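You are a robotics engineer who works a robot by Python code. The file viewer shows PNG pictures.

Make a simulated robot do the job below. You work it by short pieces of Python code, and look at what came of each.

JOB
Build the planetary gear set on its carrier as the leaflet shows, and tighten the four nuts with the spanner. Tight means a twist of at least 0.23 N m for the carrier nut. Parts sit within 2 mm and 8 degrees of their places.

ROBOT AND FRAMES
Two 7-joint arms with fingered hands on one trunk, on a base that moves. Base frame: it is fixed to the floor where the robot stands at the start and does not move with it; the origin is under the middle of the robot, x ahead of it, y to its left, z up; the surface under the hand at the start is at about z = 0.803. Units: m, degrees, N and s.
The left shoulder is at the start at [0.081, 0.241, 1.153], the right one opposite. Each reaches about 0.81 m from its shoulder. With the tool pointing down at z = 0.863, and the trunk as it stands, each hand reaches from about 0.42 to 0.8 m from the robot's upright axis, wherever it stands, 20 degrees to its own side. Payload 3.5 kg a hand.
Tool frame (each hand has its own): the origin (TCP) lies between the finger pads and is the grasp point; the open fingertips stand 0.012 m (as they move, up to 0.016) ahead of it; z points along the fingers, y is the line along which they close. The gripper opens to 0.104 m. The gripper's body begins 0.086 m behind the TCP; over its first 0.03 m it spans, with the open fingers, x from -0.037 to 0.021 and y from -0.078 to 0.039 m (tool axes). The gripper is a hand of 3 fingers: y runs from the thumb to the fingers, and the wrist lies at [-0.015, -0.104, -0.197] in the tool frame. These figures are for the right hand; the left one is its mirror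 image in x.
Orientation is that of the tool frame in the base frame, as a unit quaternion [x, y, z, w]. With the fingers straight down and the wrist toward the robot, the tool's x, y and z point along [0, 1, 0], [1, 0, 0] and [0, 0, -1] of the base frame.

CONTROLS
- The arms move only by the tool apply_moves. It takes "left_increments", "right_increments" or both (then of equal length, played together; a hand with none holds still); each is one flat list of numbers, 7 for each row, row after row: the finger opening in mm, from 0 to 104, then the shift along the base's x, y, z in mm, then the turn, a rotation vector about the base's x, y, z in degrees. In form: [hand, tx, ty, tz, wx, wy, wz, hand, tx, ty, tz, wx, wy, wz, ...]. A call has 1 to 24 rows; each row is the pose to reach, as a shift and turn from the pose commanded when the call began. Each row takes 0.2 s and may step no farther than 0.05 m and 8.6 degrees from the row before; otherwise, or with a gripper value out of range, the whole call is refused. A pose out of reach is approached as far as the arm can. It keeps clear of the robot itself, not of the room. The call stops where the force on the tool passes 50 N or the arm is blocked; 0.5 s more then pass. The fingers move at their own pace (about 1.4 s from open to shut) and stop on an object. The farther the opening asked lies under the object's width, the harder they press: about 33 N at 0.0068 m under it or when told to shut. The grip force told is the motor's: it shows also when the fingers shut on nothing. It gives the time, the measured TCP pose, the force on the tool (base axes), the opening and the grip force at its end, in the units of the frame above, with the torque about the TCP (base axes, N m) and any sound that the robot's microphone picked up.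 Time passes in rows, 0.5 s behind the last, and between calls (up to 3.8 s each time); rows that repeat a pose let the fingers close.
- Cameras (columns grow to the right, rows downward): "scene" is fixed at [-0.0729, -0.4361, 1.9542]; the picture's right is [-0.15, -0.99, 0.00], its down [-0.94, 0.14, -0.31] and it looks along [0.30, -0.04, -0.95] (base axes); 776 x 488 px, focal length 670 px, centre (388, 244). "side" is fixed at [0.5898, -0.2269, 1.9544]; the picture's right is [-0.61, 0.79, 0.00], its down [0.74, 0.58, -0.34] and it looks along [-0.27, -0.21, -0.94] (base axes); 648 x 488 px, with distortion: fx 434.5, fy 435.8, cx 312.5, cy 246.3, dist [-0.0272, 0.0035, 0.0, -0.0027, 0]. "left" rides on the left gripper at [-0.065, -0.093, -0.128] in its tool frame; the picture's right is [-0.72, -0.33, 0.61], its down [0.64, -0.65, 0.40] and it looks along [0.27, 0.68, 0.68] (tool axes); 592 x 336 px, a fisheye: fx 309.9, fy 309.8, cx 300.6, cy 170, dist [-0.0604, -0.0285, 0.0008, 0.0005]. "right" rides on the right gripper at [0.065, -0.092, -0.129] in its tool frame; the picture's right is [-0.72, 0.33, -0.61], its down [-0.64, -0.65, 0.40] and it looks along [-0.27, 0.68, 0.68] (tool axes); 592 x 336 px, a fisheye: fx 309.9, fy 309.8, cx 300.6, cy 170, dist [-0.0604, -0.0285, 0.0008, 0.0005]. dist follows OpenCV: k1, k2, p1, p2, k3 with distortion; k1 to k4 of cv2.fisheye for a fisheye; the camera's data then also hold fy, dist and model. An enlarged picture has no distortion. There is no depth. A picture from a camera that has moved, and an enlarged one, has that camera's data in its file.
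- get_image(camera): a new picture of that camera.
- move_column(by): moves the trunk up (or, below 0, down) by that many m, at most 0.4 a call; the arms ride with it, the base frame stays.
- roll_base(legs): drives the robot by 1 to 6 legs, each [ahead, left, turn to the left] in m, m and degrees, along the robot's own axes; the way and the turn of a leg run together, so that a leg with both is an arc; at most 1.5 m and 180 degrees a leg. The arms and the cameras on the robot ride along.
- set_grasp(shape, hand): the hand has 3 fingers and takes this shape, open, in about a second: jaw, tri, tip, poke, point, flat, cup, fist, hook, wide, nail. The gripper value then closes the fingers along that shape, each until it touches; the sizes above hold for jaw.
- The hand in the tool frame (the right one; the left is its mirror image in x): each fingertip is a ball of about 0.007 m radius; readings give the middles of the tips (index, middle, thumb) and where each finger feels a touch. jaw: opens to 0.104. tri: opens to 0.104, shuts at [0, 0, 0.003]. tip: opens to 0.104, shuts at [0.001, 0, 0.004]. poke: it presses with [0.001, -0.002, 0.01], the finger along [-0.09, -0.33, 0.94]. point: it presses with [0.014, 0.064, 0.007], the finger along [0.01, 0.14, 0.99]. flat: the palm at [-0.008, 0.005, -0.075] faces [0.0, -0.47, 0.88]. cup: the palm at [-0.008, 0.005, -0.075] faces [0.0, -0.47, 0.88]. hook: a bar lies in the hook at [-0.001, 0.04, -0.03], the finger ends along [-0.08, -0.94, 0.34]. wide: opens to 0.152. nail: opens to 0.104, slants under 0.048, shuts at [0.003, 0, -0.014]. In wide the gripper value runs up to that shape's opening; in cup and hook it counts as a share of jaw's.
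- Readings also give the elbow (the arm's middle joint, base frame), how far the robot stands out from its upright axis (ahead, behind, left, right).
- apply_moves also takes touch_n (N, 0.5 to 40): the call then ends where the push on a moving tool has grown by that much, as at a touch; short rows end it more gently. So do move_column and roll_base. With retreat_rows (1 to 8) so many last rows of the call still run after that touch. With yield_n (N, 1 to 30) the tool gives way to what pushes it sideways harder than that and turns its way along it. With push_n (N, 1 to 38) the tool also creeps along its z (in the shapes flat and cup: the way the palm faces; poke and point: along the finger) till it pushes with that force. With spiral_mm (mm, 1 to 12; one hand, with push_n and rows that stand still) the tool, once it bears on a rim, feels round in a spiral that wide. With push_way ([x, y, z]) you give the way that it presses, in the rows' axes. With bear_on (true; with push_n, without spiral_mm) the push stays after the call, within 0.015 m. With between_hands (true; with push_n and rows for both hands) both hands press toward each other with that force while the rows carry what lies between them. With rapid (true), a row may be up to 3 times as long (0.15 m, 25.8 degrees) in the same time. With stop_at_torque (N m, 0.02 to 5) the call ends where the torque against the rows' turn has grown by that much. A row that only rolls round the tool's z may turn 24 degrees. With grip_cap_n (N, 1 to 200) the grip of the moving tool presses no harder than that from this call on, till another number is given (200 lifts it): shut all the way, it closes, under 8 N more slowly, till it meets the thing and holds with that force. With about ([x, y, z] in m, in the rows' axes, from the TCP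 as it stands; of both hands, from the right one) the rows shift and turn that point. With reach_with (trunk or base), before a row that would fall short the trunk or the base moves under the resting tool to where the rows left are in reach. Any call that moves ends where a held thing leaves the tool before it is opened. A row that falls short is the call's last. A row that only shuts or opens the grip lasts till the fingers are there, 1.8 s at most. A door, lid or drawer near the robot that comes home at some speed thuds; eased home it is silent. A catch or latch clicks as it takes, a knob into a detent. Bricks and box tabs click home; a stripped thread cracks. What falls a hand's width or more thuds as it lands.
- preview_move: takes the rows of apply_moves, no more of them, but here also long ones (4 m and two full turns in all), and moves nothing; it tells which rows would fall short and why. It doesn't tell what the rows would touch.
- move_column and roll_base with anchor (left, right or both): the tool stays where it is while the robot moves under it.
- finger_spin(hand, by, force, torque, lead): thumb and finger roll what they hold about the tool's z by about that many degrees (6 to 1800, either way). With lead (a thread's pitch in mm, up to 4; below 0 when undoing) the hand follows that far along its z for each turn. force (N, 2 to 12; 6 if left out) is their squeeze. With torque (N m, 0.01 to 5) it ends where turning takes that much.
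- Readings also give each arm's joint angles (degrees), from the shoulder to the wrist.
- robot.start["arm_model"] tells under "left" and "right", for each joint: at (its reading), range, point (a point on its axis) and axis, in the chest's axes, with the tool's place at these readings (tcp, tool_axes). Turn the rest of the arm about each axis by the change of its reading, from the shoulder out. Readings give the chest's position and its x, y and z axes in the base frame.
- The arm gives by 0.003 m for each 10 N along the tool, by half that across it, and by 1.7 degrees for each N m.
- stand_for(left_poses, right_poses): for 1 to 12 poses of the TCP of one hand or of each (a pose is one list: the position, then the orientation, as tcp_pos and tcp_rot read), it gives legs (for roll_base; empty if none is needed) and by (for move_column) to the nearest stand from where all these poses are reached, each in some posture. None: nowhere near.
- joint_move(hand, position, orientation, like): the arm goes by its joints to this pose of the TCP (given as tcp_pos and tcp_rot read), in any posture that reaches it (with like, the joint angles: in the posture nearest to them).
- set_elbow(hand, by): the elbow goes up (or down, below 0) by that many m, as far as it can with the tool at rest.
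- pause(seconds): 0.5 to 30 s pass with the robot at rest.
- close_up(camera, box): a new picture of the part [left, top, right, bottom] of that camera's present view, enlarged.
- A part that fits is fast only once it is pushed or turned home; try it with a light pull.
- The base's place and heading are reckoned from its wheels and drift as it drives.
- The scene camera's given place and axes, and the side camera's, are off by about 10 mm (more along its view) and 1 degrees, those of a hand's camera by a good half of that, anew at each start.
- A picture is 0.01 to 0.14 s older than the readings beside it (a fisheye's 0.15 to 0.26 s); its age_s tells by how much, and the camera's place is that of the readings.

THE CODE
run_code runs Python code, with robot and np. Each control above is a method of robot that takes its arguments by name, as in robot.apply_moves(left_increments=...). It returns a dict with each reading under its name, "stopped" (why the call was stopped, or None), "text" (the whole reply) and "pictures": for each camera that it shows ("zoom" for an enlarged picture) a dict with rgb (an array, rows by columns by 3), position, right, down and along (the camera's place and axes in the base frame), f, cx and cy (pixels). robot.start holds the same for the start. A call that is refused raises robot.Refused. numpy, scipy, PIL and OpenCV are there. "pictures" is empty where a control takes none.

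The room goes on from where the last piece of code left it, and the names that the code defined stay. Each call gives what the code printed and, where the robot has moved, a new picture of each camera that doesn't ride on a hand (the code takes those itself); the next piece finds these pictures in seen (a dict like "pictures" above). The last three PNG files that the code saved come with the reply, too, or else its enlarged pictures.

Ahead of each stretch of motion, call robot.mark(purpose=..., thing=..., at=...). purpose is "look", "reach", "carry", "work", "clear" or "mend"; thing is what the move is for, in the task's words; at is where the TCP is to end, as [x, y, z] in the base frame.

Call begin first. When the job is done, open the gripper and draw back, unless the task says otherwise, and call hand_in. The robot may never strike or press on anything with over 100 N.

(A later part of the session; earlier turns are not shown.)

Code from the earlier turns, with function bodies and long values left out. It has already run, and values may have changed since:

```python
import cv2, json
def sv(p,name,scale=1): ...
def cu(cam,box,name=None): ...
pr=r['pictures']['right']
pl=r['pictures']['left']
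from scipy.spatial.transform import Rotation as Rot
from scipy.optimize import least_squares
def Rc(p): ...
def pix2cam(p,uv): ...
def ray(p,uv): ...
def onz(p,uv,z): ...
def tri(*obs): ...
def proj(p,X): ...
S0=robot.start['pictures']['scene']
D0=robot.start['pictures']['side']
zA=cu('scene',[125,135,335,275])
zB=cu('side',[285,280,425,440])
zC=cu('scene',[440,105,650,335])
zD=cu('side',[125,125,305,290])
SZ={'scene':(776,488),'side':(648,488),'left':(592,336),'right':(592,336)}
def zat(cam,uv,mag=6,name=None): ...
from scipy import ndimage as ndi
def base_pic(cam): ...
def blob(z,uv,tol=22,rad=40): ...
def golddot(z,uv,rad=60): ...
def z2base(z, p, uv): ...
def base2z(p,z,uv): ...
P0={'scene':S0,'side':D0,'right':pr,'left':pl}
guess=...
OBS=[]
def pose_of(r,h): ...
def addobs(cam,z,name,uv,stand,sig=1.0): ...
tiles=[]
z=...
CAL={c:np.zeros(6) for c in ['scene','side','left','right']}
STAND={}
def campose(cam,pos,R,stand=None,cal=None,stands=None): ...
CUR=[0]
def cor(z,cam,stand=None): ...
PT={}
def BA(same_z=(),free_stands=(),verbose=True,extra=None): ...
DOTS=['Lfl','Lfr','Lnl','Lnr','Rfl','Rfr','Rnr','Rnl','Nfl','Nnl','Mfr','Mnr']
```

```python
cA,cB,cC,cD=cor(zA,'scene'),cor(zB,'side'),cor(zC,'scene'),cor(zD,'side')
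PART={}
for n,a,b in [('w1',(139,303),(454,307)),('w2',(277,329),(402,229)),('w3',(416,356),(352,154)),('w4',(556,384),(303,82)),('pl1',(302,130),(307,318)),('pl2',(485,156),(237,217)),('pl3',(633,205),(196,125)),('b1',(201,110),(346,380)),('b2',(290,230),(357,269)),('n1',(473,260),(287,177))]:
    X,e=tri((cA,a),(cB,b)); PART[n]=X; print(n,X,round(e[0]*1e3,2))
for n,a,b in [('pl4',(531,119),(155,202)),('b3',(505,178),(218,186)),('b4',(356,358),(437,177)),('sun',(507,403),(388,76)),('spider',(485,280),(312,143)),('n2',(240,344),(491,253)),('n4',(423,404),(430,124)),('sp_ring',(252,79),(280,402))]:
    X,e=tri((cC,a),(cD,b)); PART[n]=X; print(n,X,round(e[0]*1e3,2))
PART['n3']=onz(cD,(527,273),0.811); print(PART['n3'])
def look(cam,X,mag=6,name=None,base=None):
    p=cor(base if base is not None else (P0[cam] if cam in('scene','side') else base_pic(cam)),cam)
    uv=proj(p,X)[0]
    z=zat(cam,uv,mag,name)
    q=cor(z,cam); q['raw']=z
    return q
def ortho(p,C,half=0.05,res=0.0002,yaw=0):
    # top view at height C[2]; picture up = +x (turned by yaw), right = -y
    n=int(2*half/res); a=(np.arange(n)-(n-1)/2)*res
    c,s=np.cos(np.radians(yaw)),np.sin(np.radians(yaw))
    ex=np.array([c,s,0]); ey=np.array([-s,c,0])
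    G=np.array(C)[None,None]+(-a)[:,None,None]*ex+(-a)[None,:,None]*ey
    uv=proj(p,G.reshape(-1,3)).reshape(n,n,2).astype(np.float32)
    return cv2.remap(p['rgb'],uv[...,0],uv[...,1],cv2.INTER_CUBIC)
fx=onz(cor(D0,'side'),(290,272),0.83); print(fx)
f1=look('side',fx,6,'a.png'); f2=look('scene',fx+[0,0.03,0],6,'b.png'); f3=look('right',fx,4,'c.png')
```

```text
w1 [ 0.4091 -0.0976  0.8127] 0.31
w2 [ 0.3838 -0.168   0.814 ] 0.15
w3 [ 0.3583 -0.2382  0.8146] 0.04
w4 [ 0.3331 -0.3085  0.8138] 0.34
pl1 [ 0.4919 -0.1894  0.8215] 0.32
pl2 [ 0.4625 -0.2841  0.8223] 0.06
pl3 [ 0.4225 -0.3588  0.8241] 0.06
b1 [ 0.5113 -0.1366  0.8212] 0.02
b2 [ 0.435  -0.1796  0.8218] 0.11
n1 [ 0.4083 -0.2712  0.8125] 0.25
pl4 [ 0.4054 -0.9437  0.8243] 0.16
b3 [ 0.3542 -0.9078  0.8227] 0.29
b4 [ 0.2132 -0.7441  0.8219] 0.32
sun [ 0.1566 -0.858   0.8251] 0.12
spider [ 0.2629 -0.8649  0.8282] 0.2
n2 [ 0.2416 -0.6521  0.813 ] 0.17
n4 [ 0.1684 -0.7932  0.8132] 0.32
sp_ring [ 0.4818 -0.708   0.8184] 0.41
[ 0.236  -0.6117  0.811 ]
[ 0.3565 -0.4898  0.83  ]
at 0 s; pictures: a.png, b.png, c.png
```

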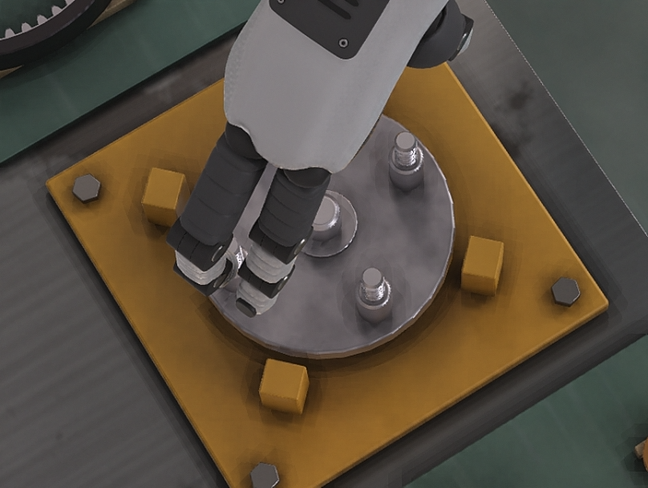

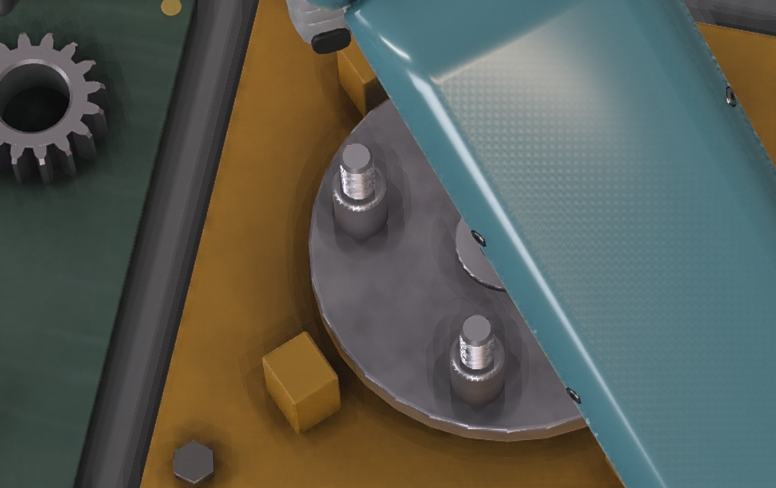

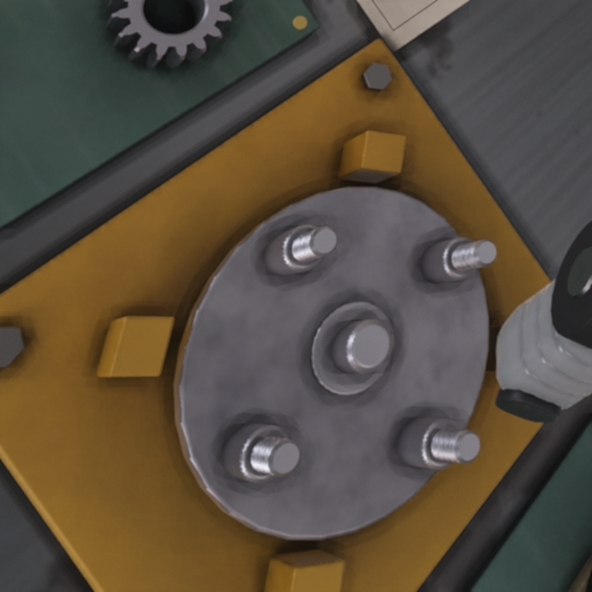

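```python
for n,obs in {'studL':[(f1,(372,277)),(f2,(355.5,157)),(f3,(323,241))],'studN':[(f1,(404.5,140)),(f2,(476.5,328)),(f3,(285,457))],
              'blkNL':[(f1,(485,251)),(f2,(299,361)),(f3,(142,346))],'boltNL':[(f1,(567,291)),(f2,(193.5,460))],'post':[(f1,(323,210)),(f3,(369,344))]}.items():
    X,e=tri(*obs); PART[n]=X; print(n,X,np.round(np.array(e)*1e3,2))
zt=PART['studL'][2]
PART['studF']=onz(f3,(484,253),zt); PART['studR']=onz(f3,(467,446),zt)
print(PART['studF'],PART['studR'])
C=(PART['studL']+PART['studF']+PART['studR']+PART['studN'])/4; print(C,[ (np.linalg.norm(PART['stud'+k]-C),np.degrees(np.arctan2(*(PART['stud'+k]-C)[1::-1]))) for k in 'LFRN'])

def circ(C,r,n=72,a0=0,a1=360):
    a=np.radians(np.linspace(a0,a1,n,endpoint=False))
    return np.array(C)+r*np.c_[np.cos(a),np.sin(a),0*a]
def draw(p,curves,scale=2,crop=None,col=(255,0,0),pts=None):
    im=cv2.resize(p['rgb'],None,fx=scale,fy=scale,interpolation=cv2.INTER_CUBIC)
    for c in curves:
        uv=(proj(p,c)+0.5)*scale-0.5
        for q in uv: cv2.circle(im,(int(q[0]*16),int(q[1]*16)),8,col,-1,cv2.LINE_AA,4)
    if crop is not None:
        X,h=crop; c=((proj(p,X)[0]+0.5)*scale).astype(int)
        im=cv2.copyMakeBorder(im,h*2,h*2,h*2,h*2,cv2.BORDER_CONSTANT); c=np.clip(c,-h,[im.shape[1]-3*h,im.shape[0]-3*h])
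        im=im[c[1]+h:c[1]+3*h,c[0]+h:c[0]+3*h]
    return im
def edges(p,C,r,dl=0.0015,n=72,a0=0,a1=360,minG=2.0,sign=0):
    if 'lab' not in p: p['lab']=cv2.GaussianBlur(cv2.cvtColor(p['rgb'],cv2.COLOR_RGB2LAB).astype(np.float32),(0,0),0.7)
    a=np.radians(np.linspace(a0,a1,n,endpoint=False)); t=np.linspace(r-dl,r+dl,41)
    G=np.array(C)[None,None]+t[None,:,None]*np.stack([np.cos(a),np.sin(a),0*a],1)[:,None,:]
    uv=proj(p,G.reshape(-1,3)).reshape(n,41,2).astype(np.float32)
    H,W=p['lab'].shape[:2]
    s=np.stack([ndi.map_coordinates(p['lab'][...,k],[uv[...,1],uv[...,0]],order=1,mode='nearest') for k in range(3)],-1)
    gr=ndi.gaussian_filter1d(s,1.2,axis=1,order=1)
    g=np.linalg.norm(gr*[1,1.5,1.5],axis=2)
    if sign: g=g*(gr[...,0]*sign>0)
    g=g*(1-0.3*np.linspace(-1,1,41)**2)
    out=[]
    for i in range(n):
        if uv[i].min()<1 or uv[i,:,0].max()>W-2 or uv[i,:,1].max()>H-2: continue
        k=np.argmax(g[i,1:-1])+1
        if k in(1,39) or g[i,k]*40/(2*dl*1000)<minG: continue
        den=g[i,k-1]-2*g[i,k]+g[i,k+1]; o=0.5*(g[i,k-1]-g[i,k+1])/den if den<0 else 0
        out.append(uv[i,k]+o*(uv[i,k+1]-uv[i,k-1])/2)
    return np.array(out).reshape(-1,2)
def backz(p,uv,z):
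    d=pix2cam(p,uv)@Rc(p).T; o=np.array(p['position'])
    return o+d*((z-o[2])/d[:,2])[:,None]
def fitcirc(ps,C,r,fixz=False,fixr=False,dls=(0.0015,0.0008,0.0006),**kw):
    x=np.r_[C,r].astype(float); x0=x.copy()
    for dl in dls:
        E=[edges(p,x[:3],x[3],dl,**kw) for p in ps]
        def f(y):
            res=[np.linalg.norm(backz(p,e,y[2])[:,:2]-y[:2],axis=1)-y[3] for p,e in zip(ps,E) if len(e)]
            return np.r_[np.concatenate(res),(y[2]-x0[2])*(100 if fixz else 0.01),(y[3]-x0[3])*(100 if fixr else 0.01)]*1000
        s=least_squares(f,x,x_scale=0.001,loss='cauchy',f_scale=0.12); x=s.x
    rr=np.abs(f(x)[:-2])
    return x[:3],x[3],(len(rr),round(float(np.median(rr)),3),round(float(np.mean(rr<0.2)),2))
def grid(tiles,nc):
    tiles=list(tiles)
    while len(tiles)%nc: tiles.append(np.zeros_like(tiles[0]))
    return np.vstack([np.hstack(tiles[i:i+nc]) for i in range(0,len(tiles),nc)])
V={}
tiles=[]
for n in ['w1','w2','w3','w4']:
    V[n]=[look(c,PART[n]) for c in ('scene','side')]
    Co,ro,q=fitcirc(V[n],PART[n],0.0145); Ci,ri,q2=fitcirc(V[n],Co,0.0082)
    print(n,Co,ro,q,Ci,ri,q2)
    for p in V[n]: tiles.append(draw(p,[circ(Co,ro,36),circ(Ci,ri,24)],2,(Co,150)))
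sv(grid(tiles,4),'a.png')
```

```text
studL [ 0.3658 -0.4529  0.8783] [0.09 0.16 0.17]
studN [ 0.3085 -0.4801  0.8789] [0.26 0.08 0.24]
blkNL [ 0.3183 -0.428   0.8436] [0.28 0.62 0.47]
boltNL [ 0.3027 -0.3927  0.8129] [0.53 0.53]
post [ 0.3503 -0.4936  0.8566] [0.03 0.02]
[ 0.3923 -0.5101  0.8783] [ 0.3354 -0.5371  0.8783]
[ 0.3505 -0.495   0.8784] [(np.float64(0.04484129888068983), np.float64(70.06063394534935)), (np.float64(0.0444167156132559), np.float64(-19.762583323404865)), (np.float64(0.04468962758895376), np.float64(-109.74327039084979)), (np.float64(0.0445720438501711), np.float64(160.4321230247953))]
w1 [ 0.4091 -0.0972  0.8136] 0.014933241294026171 (144, 0.059, 0.85) [ 0.409  -0.0973  0.8135] 0.008190686934043892 (144, 0.032, 0.99)
w2 [ 0.3837 -0.1676  0.8137] 0.014924603240226307 (144, 0.048, 0.88) [ 0.3837 -0.1677  0.8134] 0.00820762423586215 (144, 0.034, 1.0)
w3 [ 0.3584 -0.2381  0.8136] 0.014920694887738528 (143, 0.065, 0.87) [ 0.3584 -0.2382  0.8133] 0.00819949902173198 (144, 0.031, 1.0)
w4 [ 0.333  -0.3084  0.8136] 0.014911171275179434 (144, 0.063, 0.92) [ 0.333  -0.3085  0.8133] 0.008184647193010312 (144, 0.03, 1.0)
at 0 s; pictures: a.png
```

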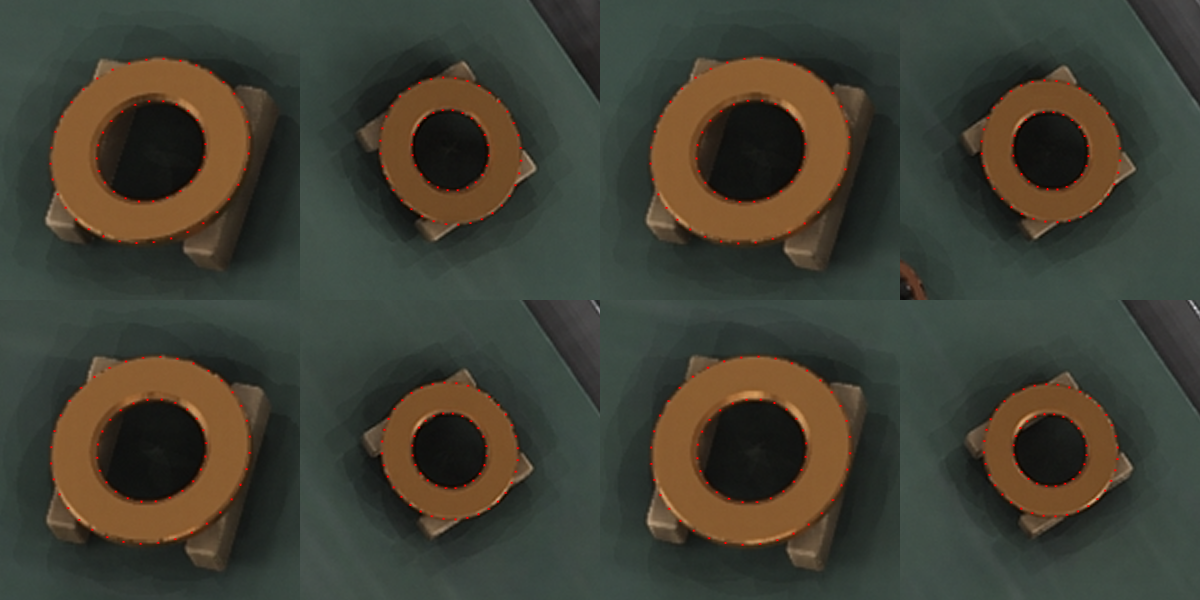

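```python
tiles=[]
F={}
for k in 'LN':
    f3k=look('right',PART['stud'+k],6)
    ps=[f1,f2,f3k]
    Co,ro,q=fitcirc(ps,PART['stud'+k],0.004,dls=(0.001,0.0007,0.0005)); print(k,Co,ro,q); F[k]=Co
    cur=[circ(Co,ro,24),circ([Co[0],Co[1],0.853],0.008,24),circ([Co[0],Co[1],0.829],0.008,24)]
    for p in ps: tiles.append(draw(p,cur,3,(Co-[0,0,0.025],200)))
sv(grid(tiles,3),'a.png')
Cp,rp,q=fitcirc([f1,f2,f3],[C[0],C[1],0.829],0.062,dls=(0.004,0.002,0.001),n=180); print('plate',Cp,rp,q)
Cq,rq,q=fitcirc([f1,f2,f3],[C[0],C[1],0.832],0.014,dls=(0.003,0.002,0.001),n=90); print('boss',Cq,rq,q)
sv(draw(f2,[circ(Cp,rp),circ(Cq,rq)],1.5),'b.png')
sv(draw(f3,[circ(Cp,rp),circ(Cq,rq)],1.5),'c.png')
```

```text
L [ 0.3659 -0.453   0.8793] 0.003953490010753311 (216, 0.04, 0.96)
N [ 0.3084 -0.4801  0.8795] 0.003955280647096794 (216, 0.046, 1.0)
plate [ 0.3508 -0.496   0.8275] 0.06096061789207812 (499, 0.269, 0.39)
boss [ 0.3506 -0.4951  0.8359] 0.015769952012163285 (256, 0.101, 0.69)
at 0 s; pictures: a.png, b.png, c.png
```

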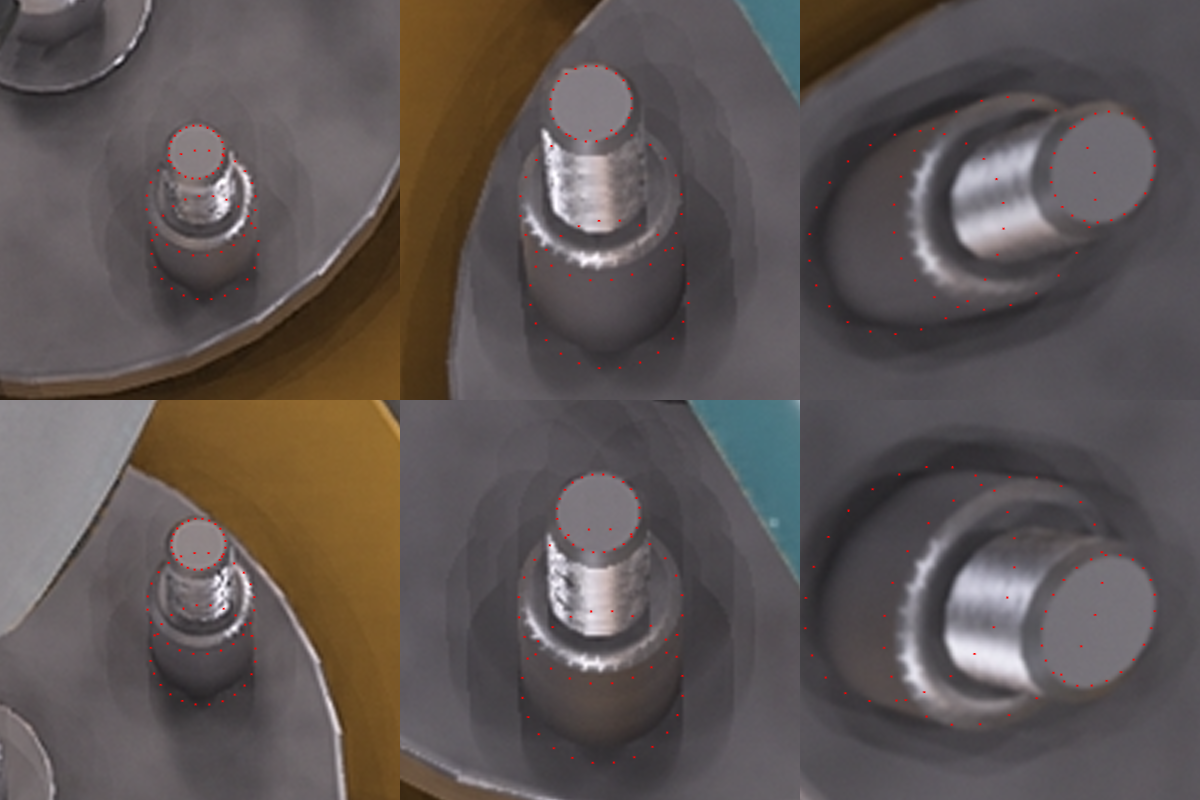

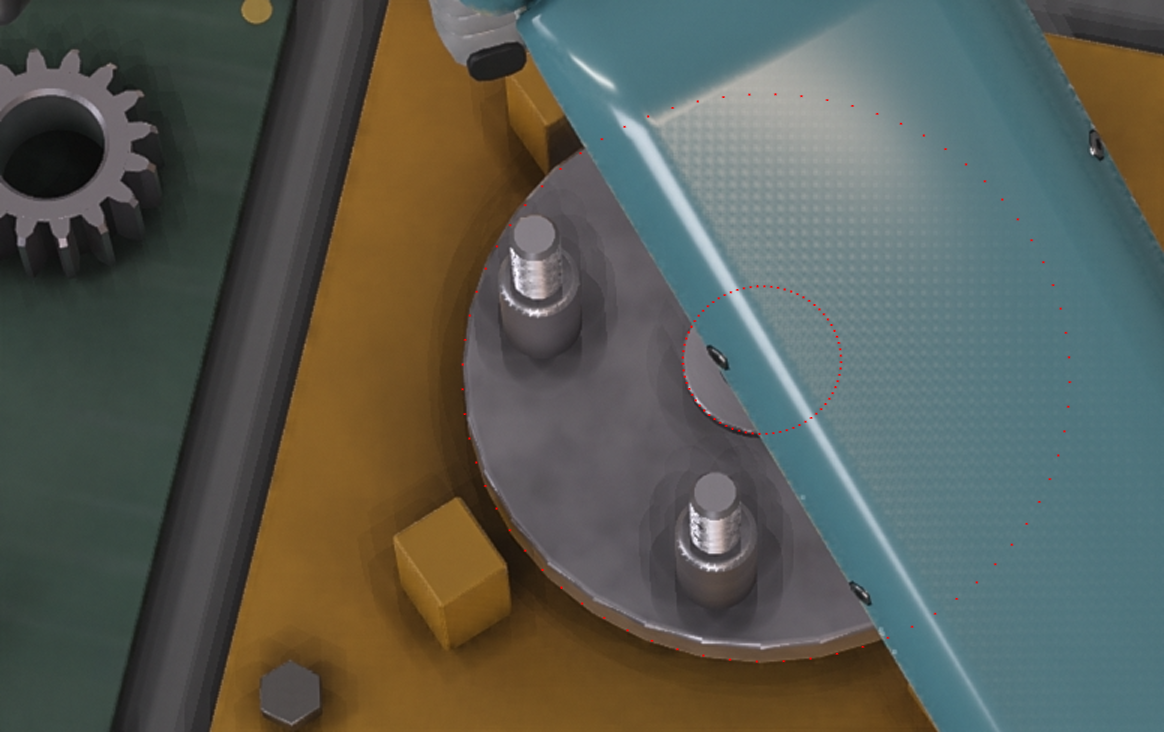

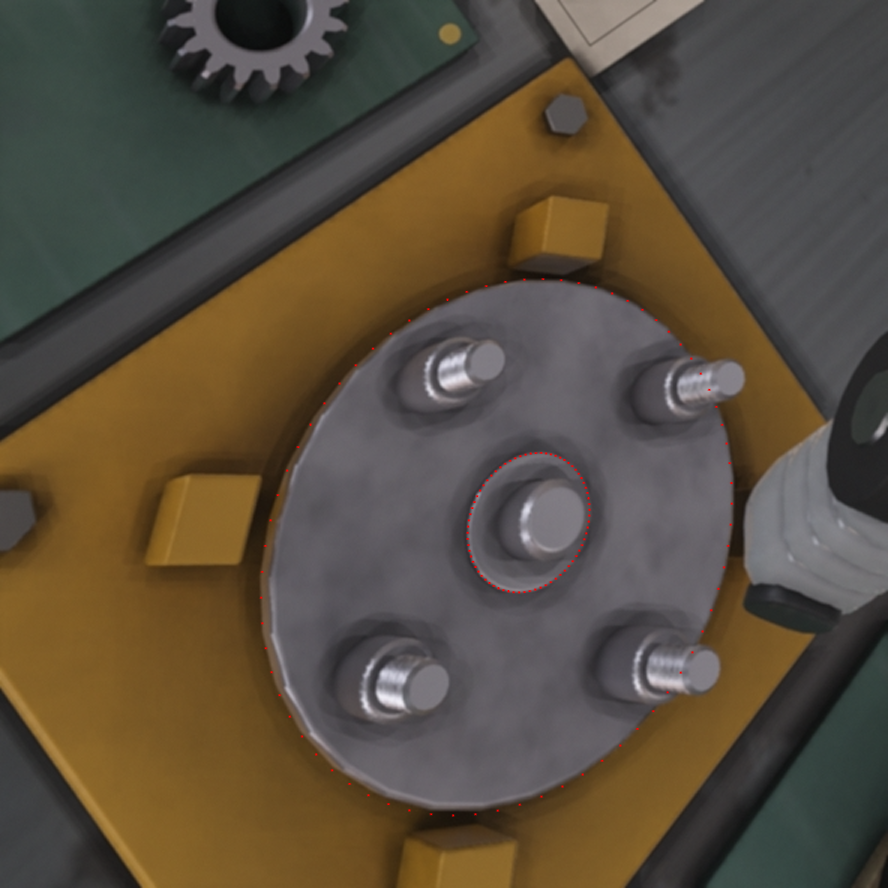

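```python
tiles=[]
FIT={}
for n in ['b1','b2','b3','b4']:
    V[n]=[look(c,PART[n]) for c in ('scene','side')]
    Co,ro,q=fitcirc(V[n],PART[n],0.0108,dls=(0.001,0.0007,0.0005)); Ci,ri,q2=fitcirc(V[n],Co,0.0083,dls=(0.001,0.0007,0.0005))
    print(n,Co,ro,q,Ci,ri,q2); FIT[n]=(Co+Ci)/2
    for p in V[n]: tiles.append(draw(p,[circ(Co,ro,36),circ(Ci,ri,24),circ([Co[0],Co[1],0.803],ro,36)],3,(Co,150)))
sv(grid(tiles,4),'a.png')
tiles=[]
for n in ['pl1','pl2','pl3','pl4','sun','spider']:
    V[n]=[look(c,PART[n]) for c in ('scene','side')]
    Ci,ri,q2=fitcirc(V[n],PART[n],0.012 if n[0]=='p' else 0.0088,dls=(0.0015,0.0007,0.0005))
    print(n,Ci,ri,q2); FIT[n]=Ci
    for p in V[n]: tiles.append(draw(p,[circ(Ci,ri,24),circ(Ci,0.0225 if n[0]=='p' else 0.0275,36)],2,(Ci,200)))
sv(grid(tiles[:6],3),'b.png');sv(grid(tiles[6:],3),'c.png')
```

```text
b1 [ 0.5107 -0.1361  0.822 ] 0.011061860732576242 (144, 0.074, 0.81) [ 0.5104 -0.1361  0.8226] 0.008565708151321223 (144, 0.074, 0.83)
b2 [ 0.4348 -0.1793  0.8221] 0.011053577241363912 (144, 0.074, 0.81) [ 0.4347 -0.1793  0.8224] 0.008474971974748412 (144, 0.065, 0.8)
b3 [ 0.354  -0.9078  0.8223] 0.01018335761683528 (144, 0.147, 0.61) [ 0.3537 -0.9091  0.8221] 0.00815529822935457 (144, 0.095, 0.79)
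b4 [ 0.2126 -0.745   0.821 ] 0.010929431733389172 (144, 0.126, 0.73) [ 0.2122 -0.7448  0.8226] 0.008516401673283481 (143, 0.077, 0.81)
pl1 [ 0.4918 -0.189   0.8224] 0.011469247208234718 (144, 0.024, 1.0)
pl2 [ 0.4625 -0.2839  0.8224] 0.011465178065866855 (144, 0.04, 1.0)
pl3 [ 0.4227 -0.3585  0.8224] 0.01146194566546259 (144, 0.033, 1.0)
pl4 [ 0.4062 -0.9451  0.8223] 0.011506811050445697 (144, 0.038, 0.99)
sun [ 0.1564 -0.8585  0.8228] 0.009502772049711426 (144, 0.081, 0.8)
spider [ 0.2631 -0.8661  0.8249] 0.008939958561378927 (144, 0.032, 0.98)
at 0 s; pictures: a.png, b.png, c.png
```

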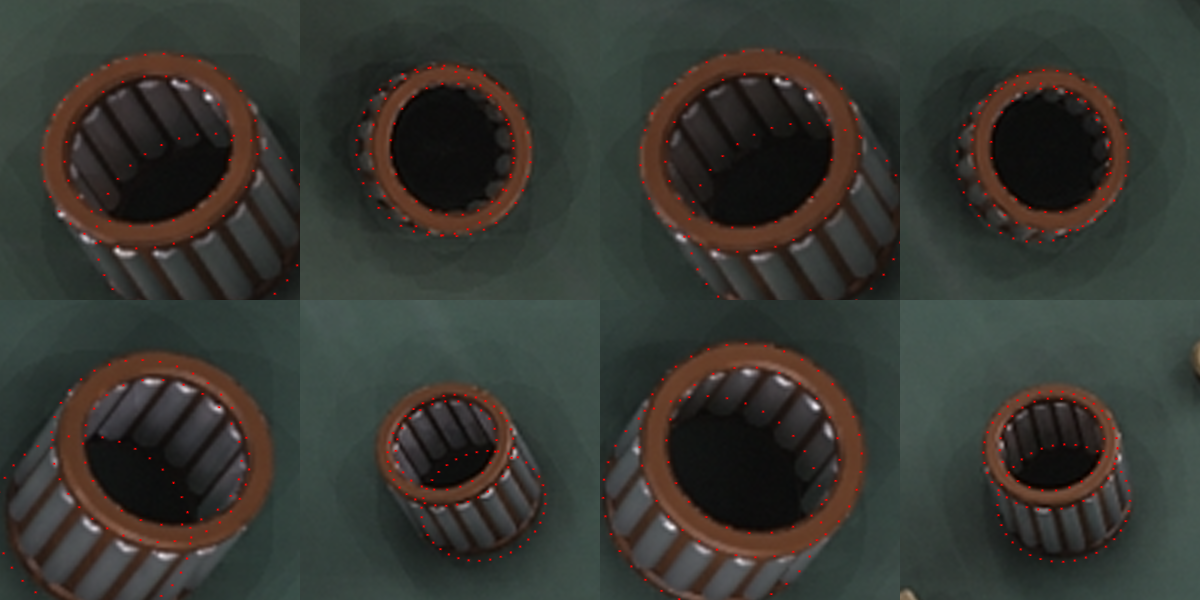

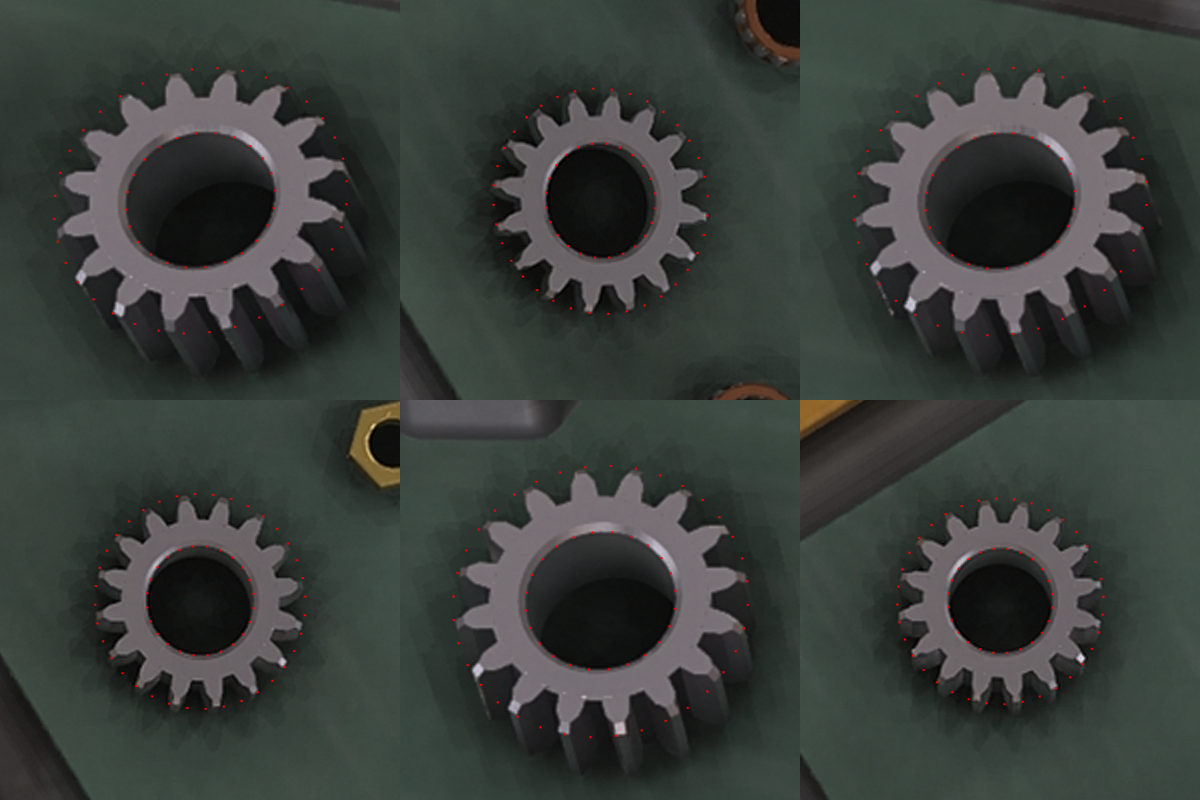

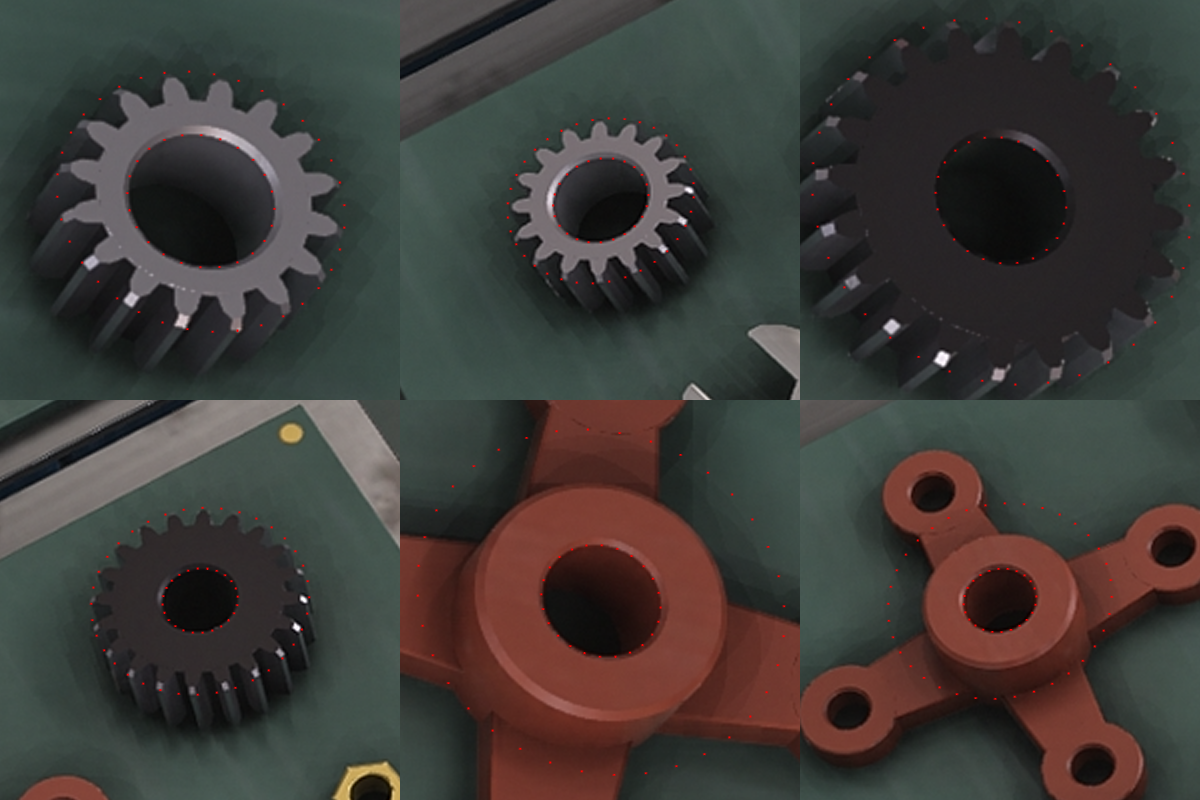

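```python
Xr=tri((cC,(309,226)),(cD,(373,267)))[0]; print(Xr)
V['ring']=[look('scene',Xr,4.8,'a.png'),look('side',Xr,6,'b.png')]
Xs=onz(cC,(355,100),0.818); print(Xs)
V['spanner']=[look('scene',Xs,6,'c.png'),look('side',Xs,5.5)]
```

```text
[ 0.3293 -0.7246  0.8355]
[ 0.4486 -0.7956  0.818 ]
at 0 s; pictures: a.png, b.png, c.png
```

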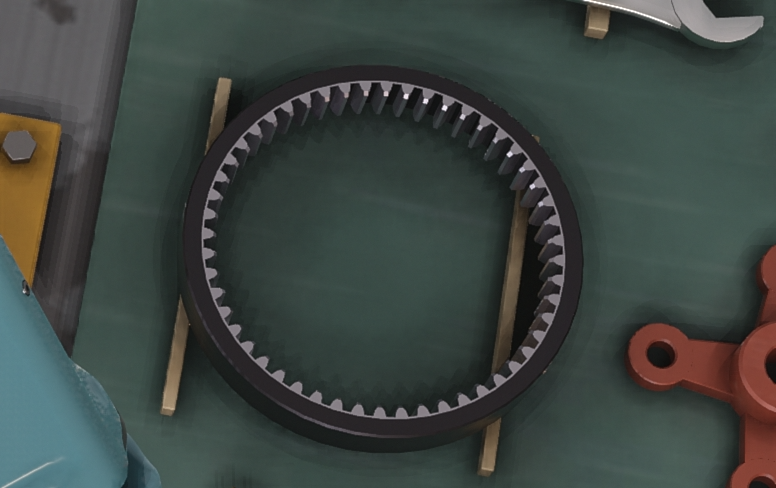

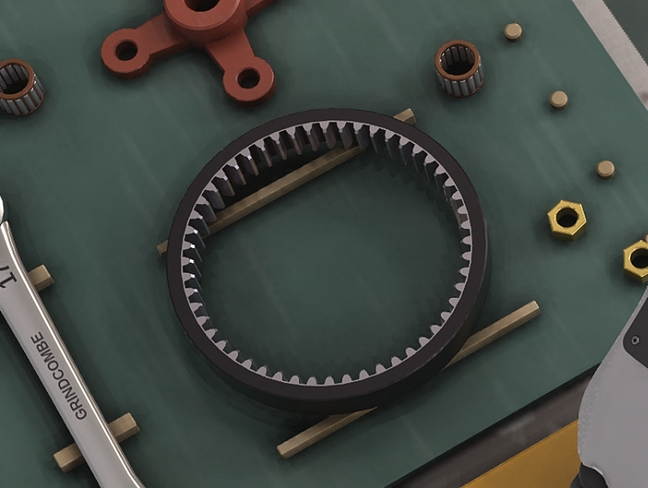

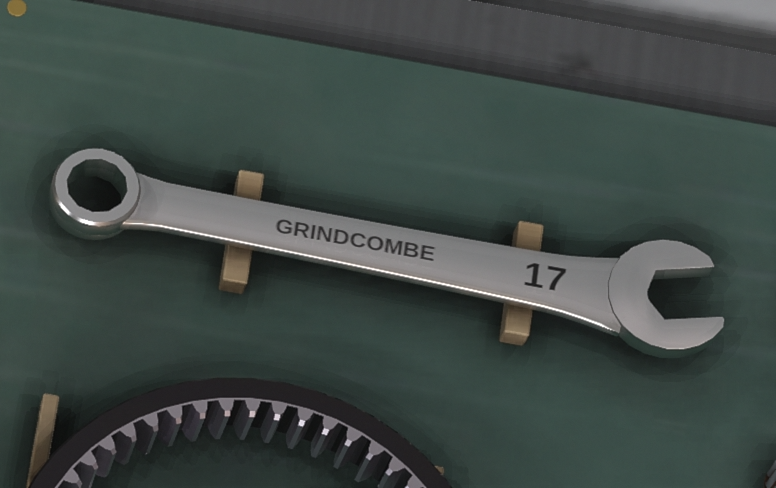

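```python
Ci,ri,q=fitcirc(V['ring'],Xr,0.069,dls=(0.002,0.001,0.0007),n=240,sign=-1); print('ring grey edge',Ci,ri,q); FIT['ring']=Ci
Co,ro,q=fitcirc(V['ring'],Ci,0.076,fixz=True,dls=(0.002,0.001,0.0007),n=240); print('ring outer',Co,ro,q)
zr=Ci[2]
sv(np.hstack([ortho(p,Ci,0.085,0.00025,-19.78) for p in V['ring']]),'a.png')
Cs=tri((V['spanner'][0],(96,185)),(cD,(280,402)))[0]; print(Cs)
V['spr']=[look(c,Cs) for c in ('scene','side')]
Cso,rso,q=fitcirc(V['spr'],Cs,0.0125,dls=(0.002,0.001,0.0007)); print('spanner ring',Cso,rso,q)
sv(np.hstack([cv2.resize(ortho(p,Cso,0.025,0.0001,-19.78),(500,500)) for p in V['spr']]),'b.png')
tiles=[]
for n in ['n1','n2','n3','n4']:
    V[n]=[look(c,PART[n]) for c in (('scene','side') if n!='n3' else ('side',))]
    Ci,ri,q2=fitcirc(V[n],np.r_[PART[n][:2],0.8115],0.0052,fixz=(n=='n3'),dls=(0.001,0.0007,0.0005))
    print(n,Ci,ri,q2); FIT[n]=Ci
    for p in V[n]: tiles.append(ortho(p,Ci,0.015,0.0001,-19.78))
sv(grid(tiles,4),'c.png')
```

```text
ring grey edge [ 0.3302 -0.7234  0.8314] 0.0685961177661998 (480, 0.061, 0.96)
ring outer [ 0.3299 -0.7232  0.8314] 0.0755819110539869 (480, 0.115, 0.71)
[ 0.4817 -0.7078  0.8185]
spanner ring [ 0.4811 -0.7078  0.8198] 0.013247758988196153 (144, 0.087, 0.76)
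n1 [ 0.4086 -0.2713  0.8116] 0.005235190791429056 (144, 0.026, 1.0)
n2 [ 0.2411 -0.6523  0.8115] 0.005250525233988305 (144, 0.035, 0.99)
n3 [ 0.2356 -0.6105  0.8115] 0.0052965059564356485 (72, 0.028, 0.99)
n4 [ 0.1681 -0.7934  0.8117] 0.005254982109663619 (144, 0.035, 0.98)
at 0 s; pictures: a.png, b.png, c.png
```

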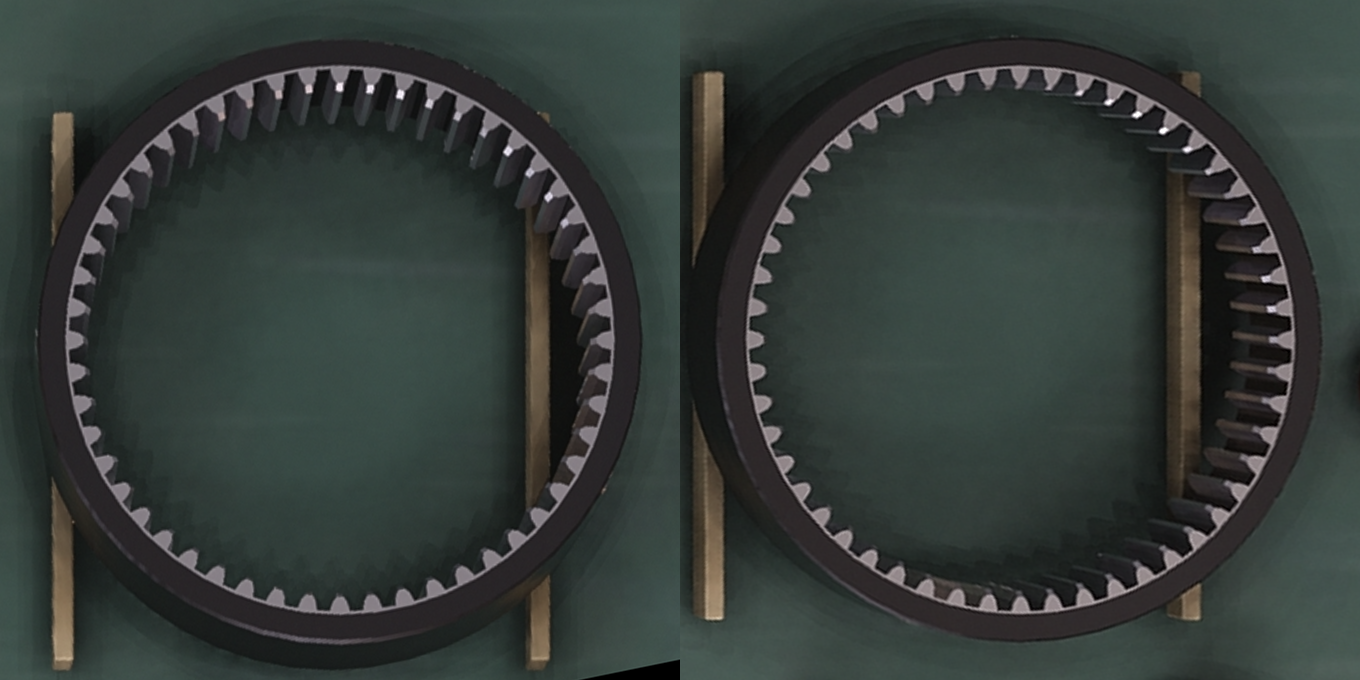

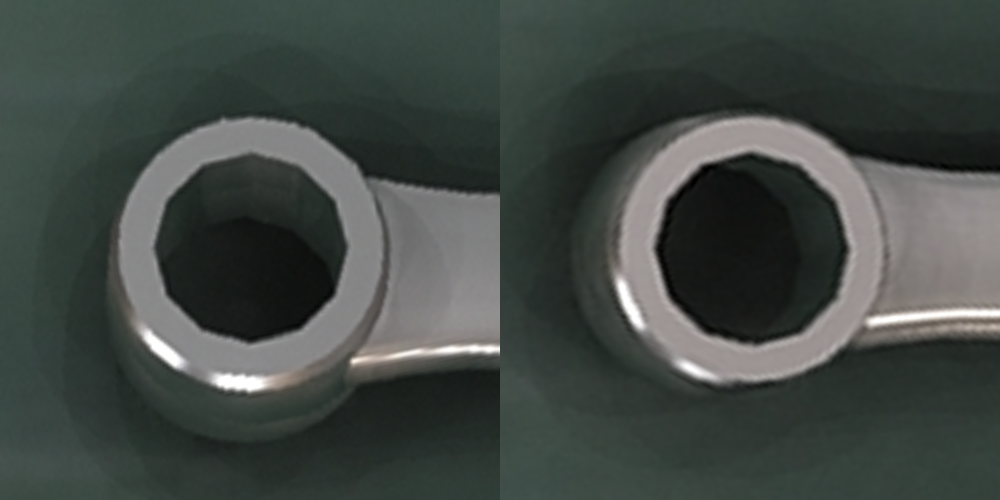

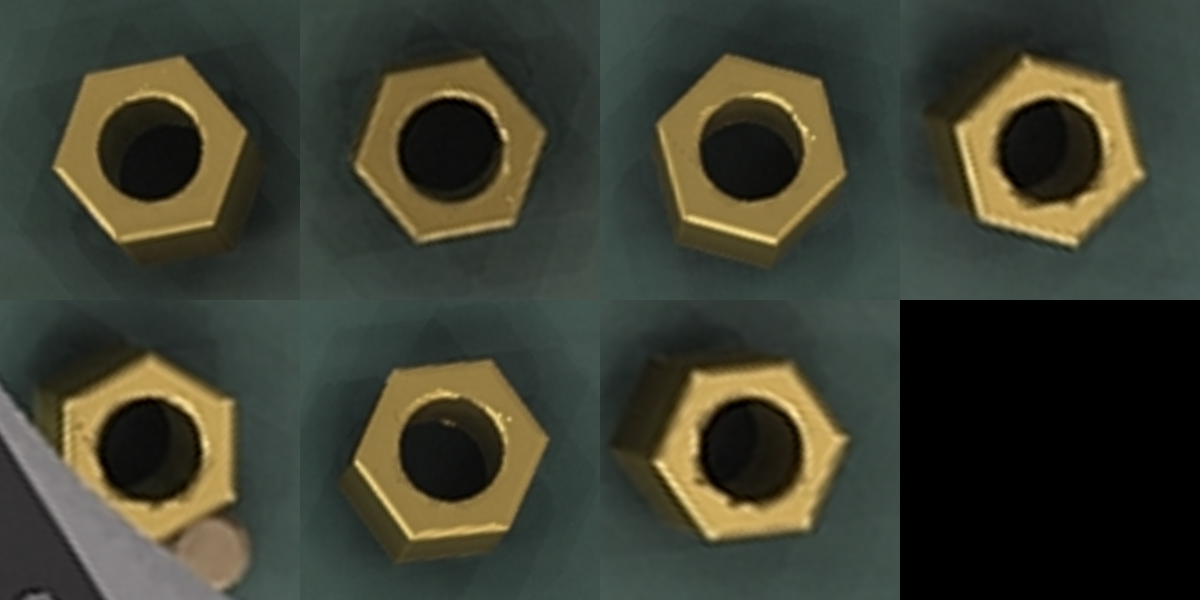

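```python
PSI=-19.78
def Rz(d): return Rot.from_euler('z',d,degrees=True).as_matrix()
def toB(X): return Rz(-PSI)@np.array(X)
FIT['C']=np.array([0.3506,-0.4952,0.8794])
for n in ['w1','w2','w3','w4']: FIT[n]=fitcirc(V[n],PART[n],0.0082)[0]
FIT['spr']=Cso
for n,X in FIT.items(): print(n,toB(X))
for n in PT: print(n,toB(PT[n]))
zl=cor(cu('scene',[105,0,365,165]),'scene'); zl2=cor(cu('side',[195,310,375,488]),'side')
print('leaflet BL',toB(tri((zl,(88,381)),(zl2,(542,419)))[0]),'TR',toB(tri((zl,(753,44)),(zl2,(100,56)))[0]), 'BR',toB(onz(zl2,(299,18),0.80)))
print('bench edge',toB(onz(cA,(0,380),0.797)),toB(onz(cA,(700,480),0.797)))
AM=robot.start['arm_model']
def fk(h,q,chest=None,full=False):
    m=AM[h]; R=np.eye(3); t=np.zeros(3); pts=[]
    for i in range(7):
        a=np.array(m['axis'][i]); a=a/np.linalg.norm(a); p=np.array(m['point'][i])
        pts.append(R@p+t)
        Ri=Rot.from_rotvec(a*np.radians(q[i]-m['at'][i])).as_matrix()
        t=R@(p-Ri@p)+t; R=R@Ri
    P=R@np.array(m['tcp'])+t; RT=R@np.array(m['tool_axes']).T
    if chest is not None:
        cp,cR=chest; P=cp+cR@P; RT=cR@RT; pts=[cp+cR@p for p in pts]
    return (P,RT,np.array(pts)) if full else (P,RT)
def chest_of(r): return np.array(r['chest position']),np.array(r['chest axes']).T
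for h in('left','right'):
    P,RT,pts=fk(h,robot.start[h+'_joint angles'],chest_of(robot.start),True); print(P,robot.start[h+'_tcp_pos']); print(pts)
R0=np.array([[0,1,0],[1,0,0],[0,0,-1.]]).T
def Rdown(yaw): return Rz(yaw)@R0
def quat(R): return list(Rot.from_matrix(R).as_quat())
def pose(X,yaw): return list(map(float,X))+list(map(float,quat(Rdown(yaw))))
L=[pose([*FIT[n][:2],0.82],PSI) for n in ['w1','w4','b1','pl3']]+[pose([*FIT['C'][:2],0.85],PSI-40)]
Rr=[pose([*FIT[n][:2],0.82],PSI) for n in ['pl4','sun','n3','spr']]+[pose([*FIT['C'][:2],0.85],PSI+40)]
r=robot.stand_for(left_poses=L,right_poses=Rr); print(r)
```

```text
b1 [0.5265 0.0447 0.8223]
b2 [ 0.4698 -0.0216  0.8222]
b3 [ 0.6404 -0.7351  0.8222]
b4 [ 0.4519 -0.6291  0.8218]
pl1 [ 0.5267 -0.0114  0.8224]
pl2 [ 0.5312 -0.1106  0.8224]
pl3 [ 0.519  -0.1943  0.8224]
pl4 [ 0.7021 -0.7519  0.8223]
sun [ 0.4377 -0.7549  0.8228]
spider [ 0.5407 -0.726   0.8249]
ring [ 0.5555 -0.569   0.8314]
n1 [ 0.4763 -0.117   0.8116]
n2 [ 0.4476 -0.5322  0.8115]
n3 [ 0.4283 -0.4947  0.8115]
n4 [ 0.4267 -0.6897  0.8117]
C [ 0.4975 -0.3473  0.8794]
w1 [0.4178 0.0468 0.8135]
w2 [ 0.4178 -0.028   0.8134]
w3 [ 0.4179 -0.1028  0.8133]
w4 [ 0.4178 -0.1776  0.8133]
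spr [ 0.6922 -0.5033  0.8198]
Lfl [0.5654 0.0947 0.8037]
Lfr [ 0.5653 -0.2256  0.8038]
Lnl [0.3898 0.0948 0.8037]
Lnr [ 0.3898 -0.2256  0.8037]
Mfr [0.6851 0.2135 0.8037]
Mnr [0.285  0.2135 0.8037]
Nfl [ 0.6749 -0.8478  0.8037]
Nnl [ 0.4197 -0.8479  0.8037]
Rfl [ 0.7597 -0.4688  0.8037]
Rfr [ 0.7597 -0.7989  0.8037]
Rnr [ 0.3898 -0.7991  0.8037]
leaflet BL [0.5953 0.157  0.8019] TR [ 0.7453 -0.2624  1.0626] BR [ 0.5939 -0.2626  0.8   ]
bench edge [0.3669 0.1113 0.797 ] [ 0.3867 -0.2594  0.797 ]
[ 0.4689 -0.0551  1.2433] [0.4698, -0.0575, 1.2418]
[[ 0.0807  0.1743  1.1535]
 [ 0.0807  0.2413  1.1535]
 [ 0.1628  0.2351  1.191 ]
 [ 0.347   0.1958  1.2906]
 [ 0.371   0.1231  1.3445]
 [ 0.3642 -0.04    1.4404]
 [ 0.3975 -0.04    1.3966]]
[ 0.3762 -0.4415  1.0865] [0.3765, -0.4419, 1.0863]
[[ 0.0807 -0.1727  1.1535]
 [ 0.0807 -0.2397  1.1535]
 [ 0.0773 -0.3263  1.1276]
 [ 0.0904 -0.5349  1.0857]
 [ 0.1561 -0.5275  1.152 ]
 [ 0.2718 -0.4563  1.2838]
 [ 0.3049 -0.4564  1.2399]]
{'stopped': None, 'text': 'legs: [[-0.075, -0.375, 0.0], [0.0, 0.0, -15.0]]\nby: 0.0', 'legs': [[-0.075, -0.375, 0.0], [0.0, 0.0, -15.0]], 'by': 0.0, 'pictures': {}}
at 0 s; pictures: scene, side, 100_zoom.png, 101_zoom.png
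```

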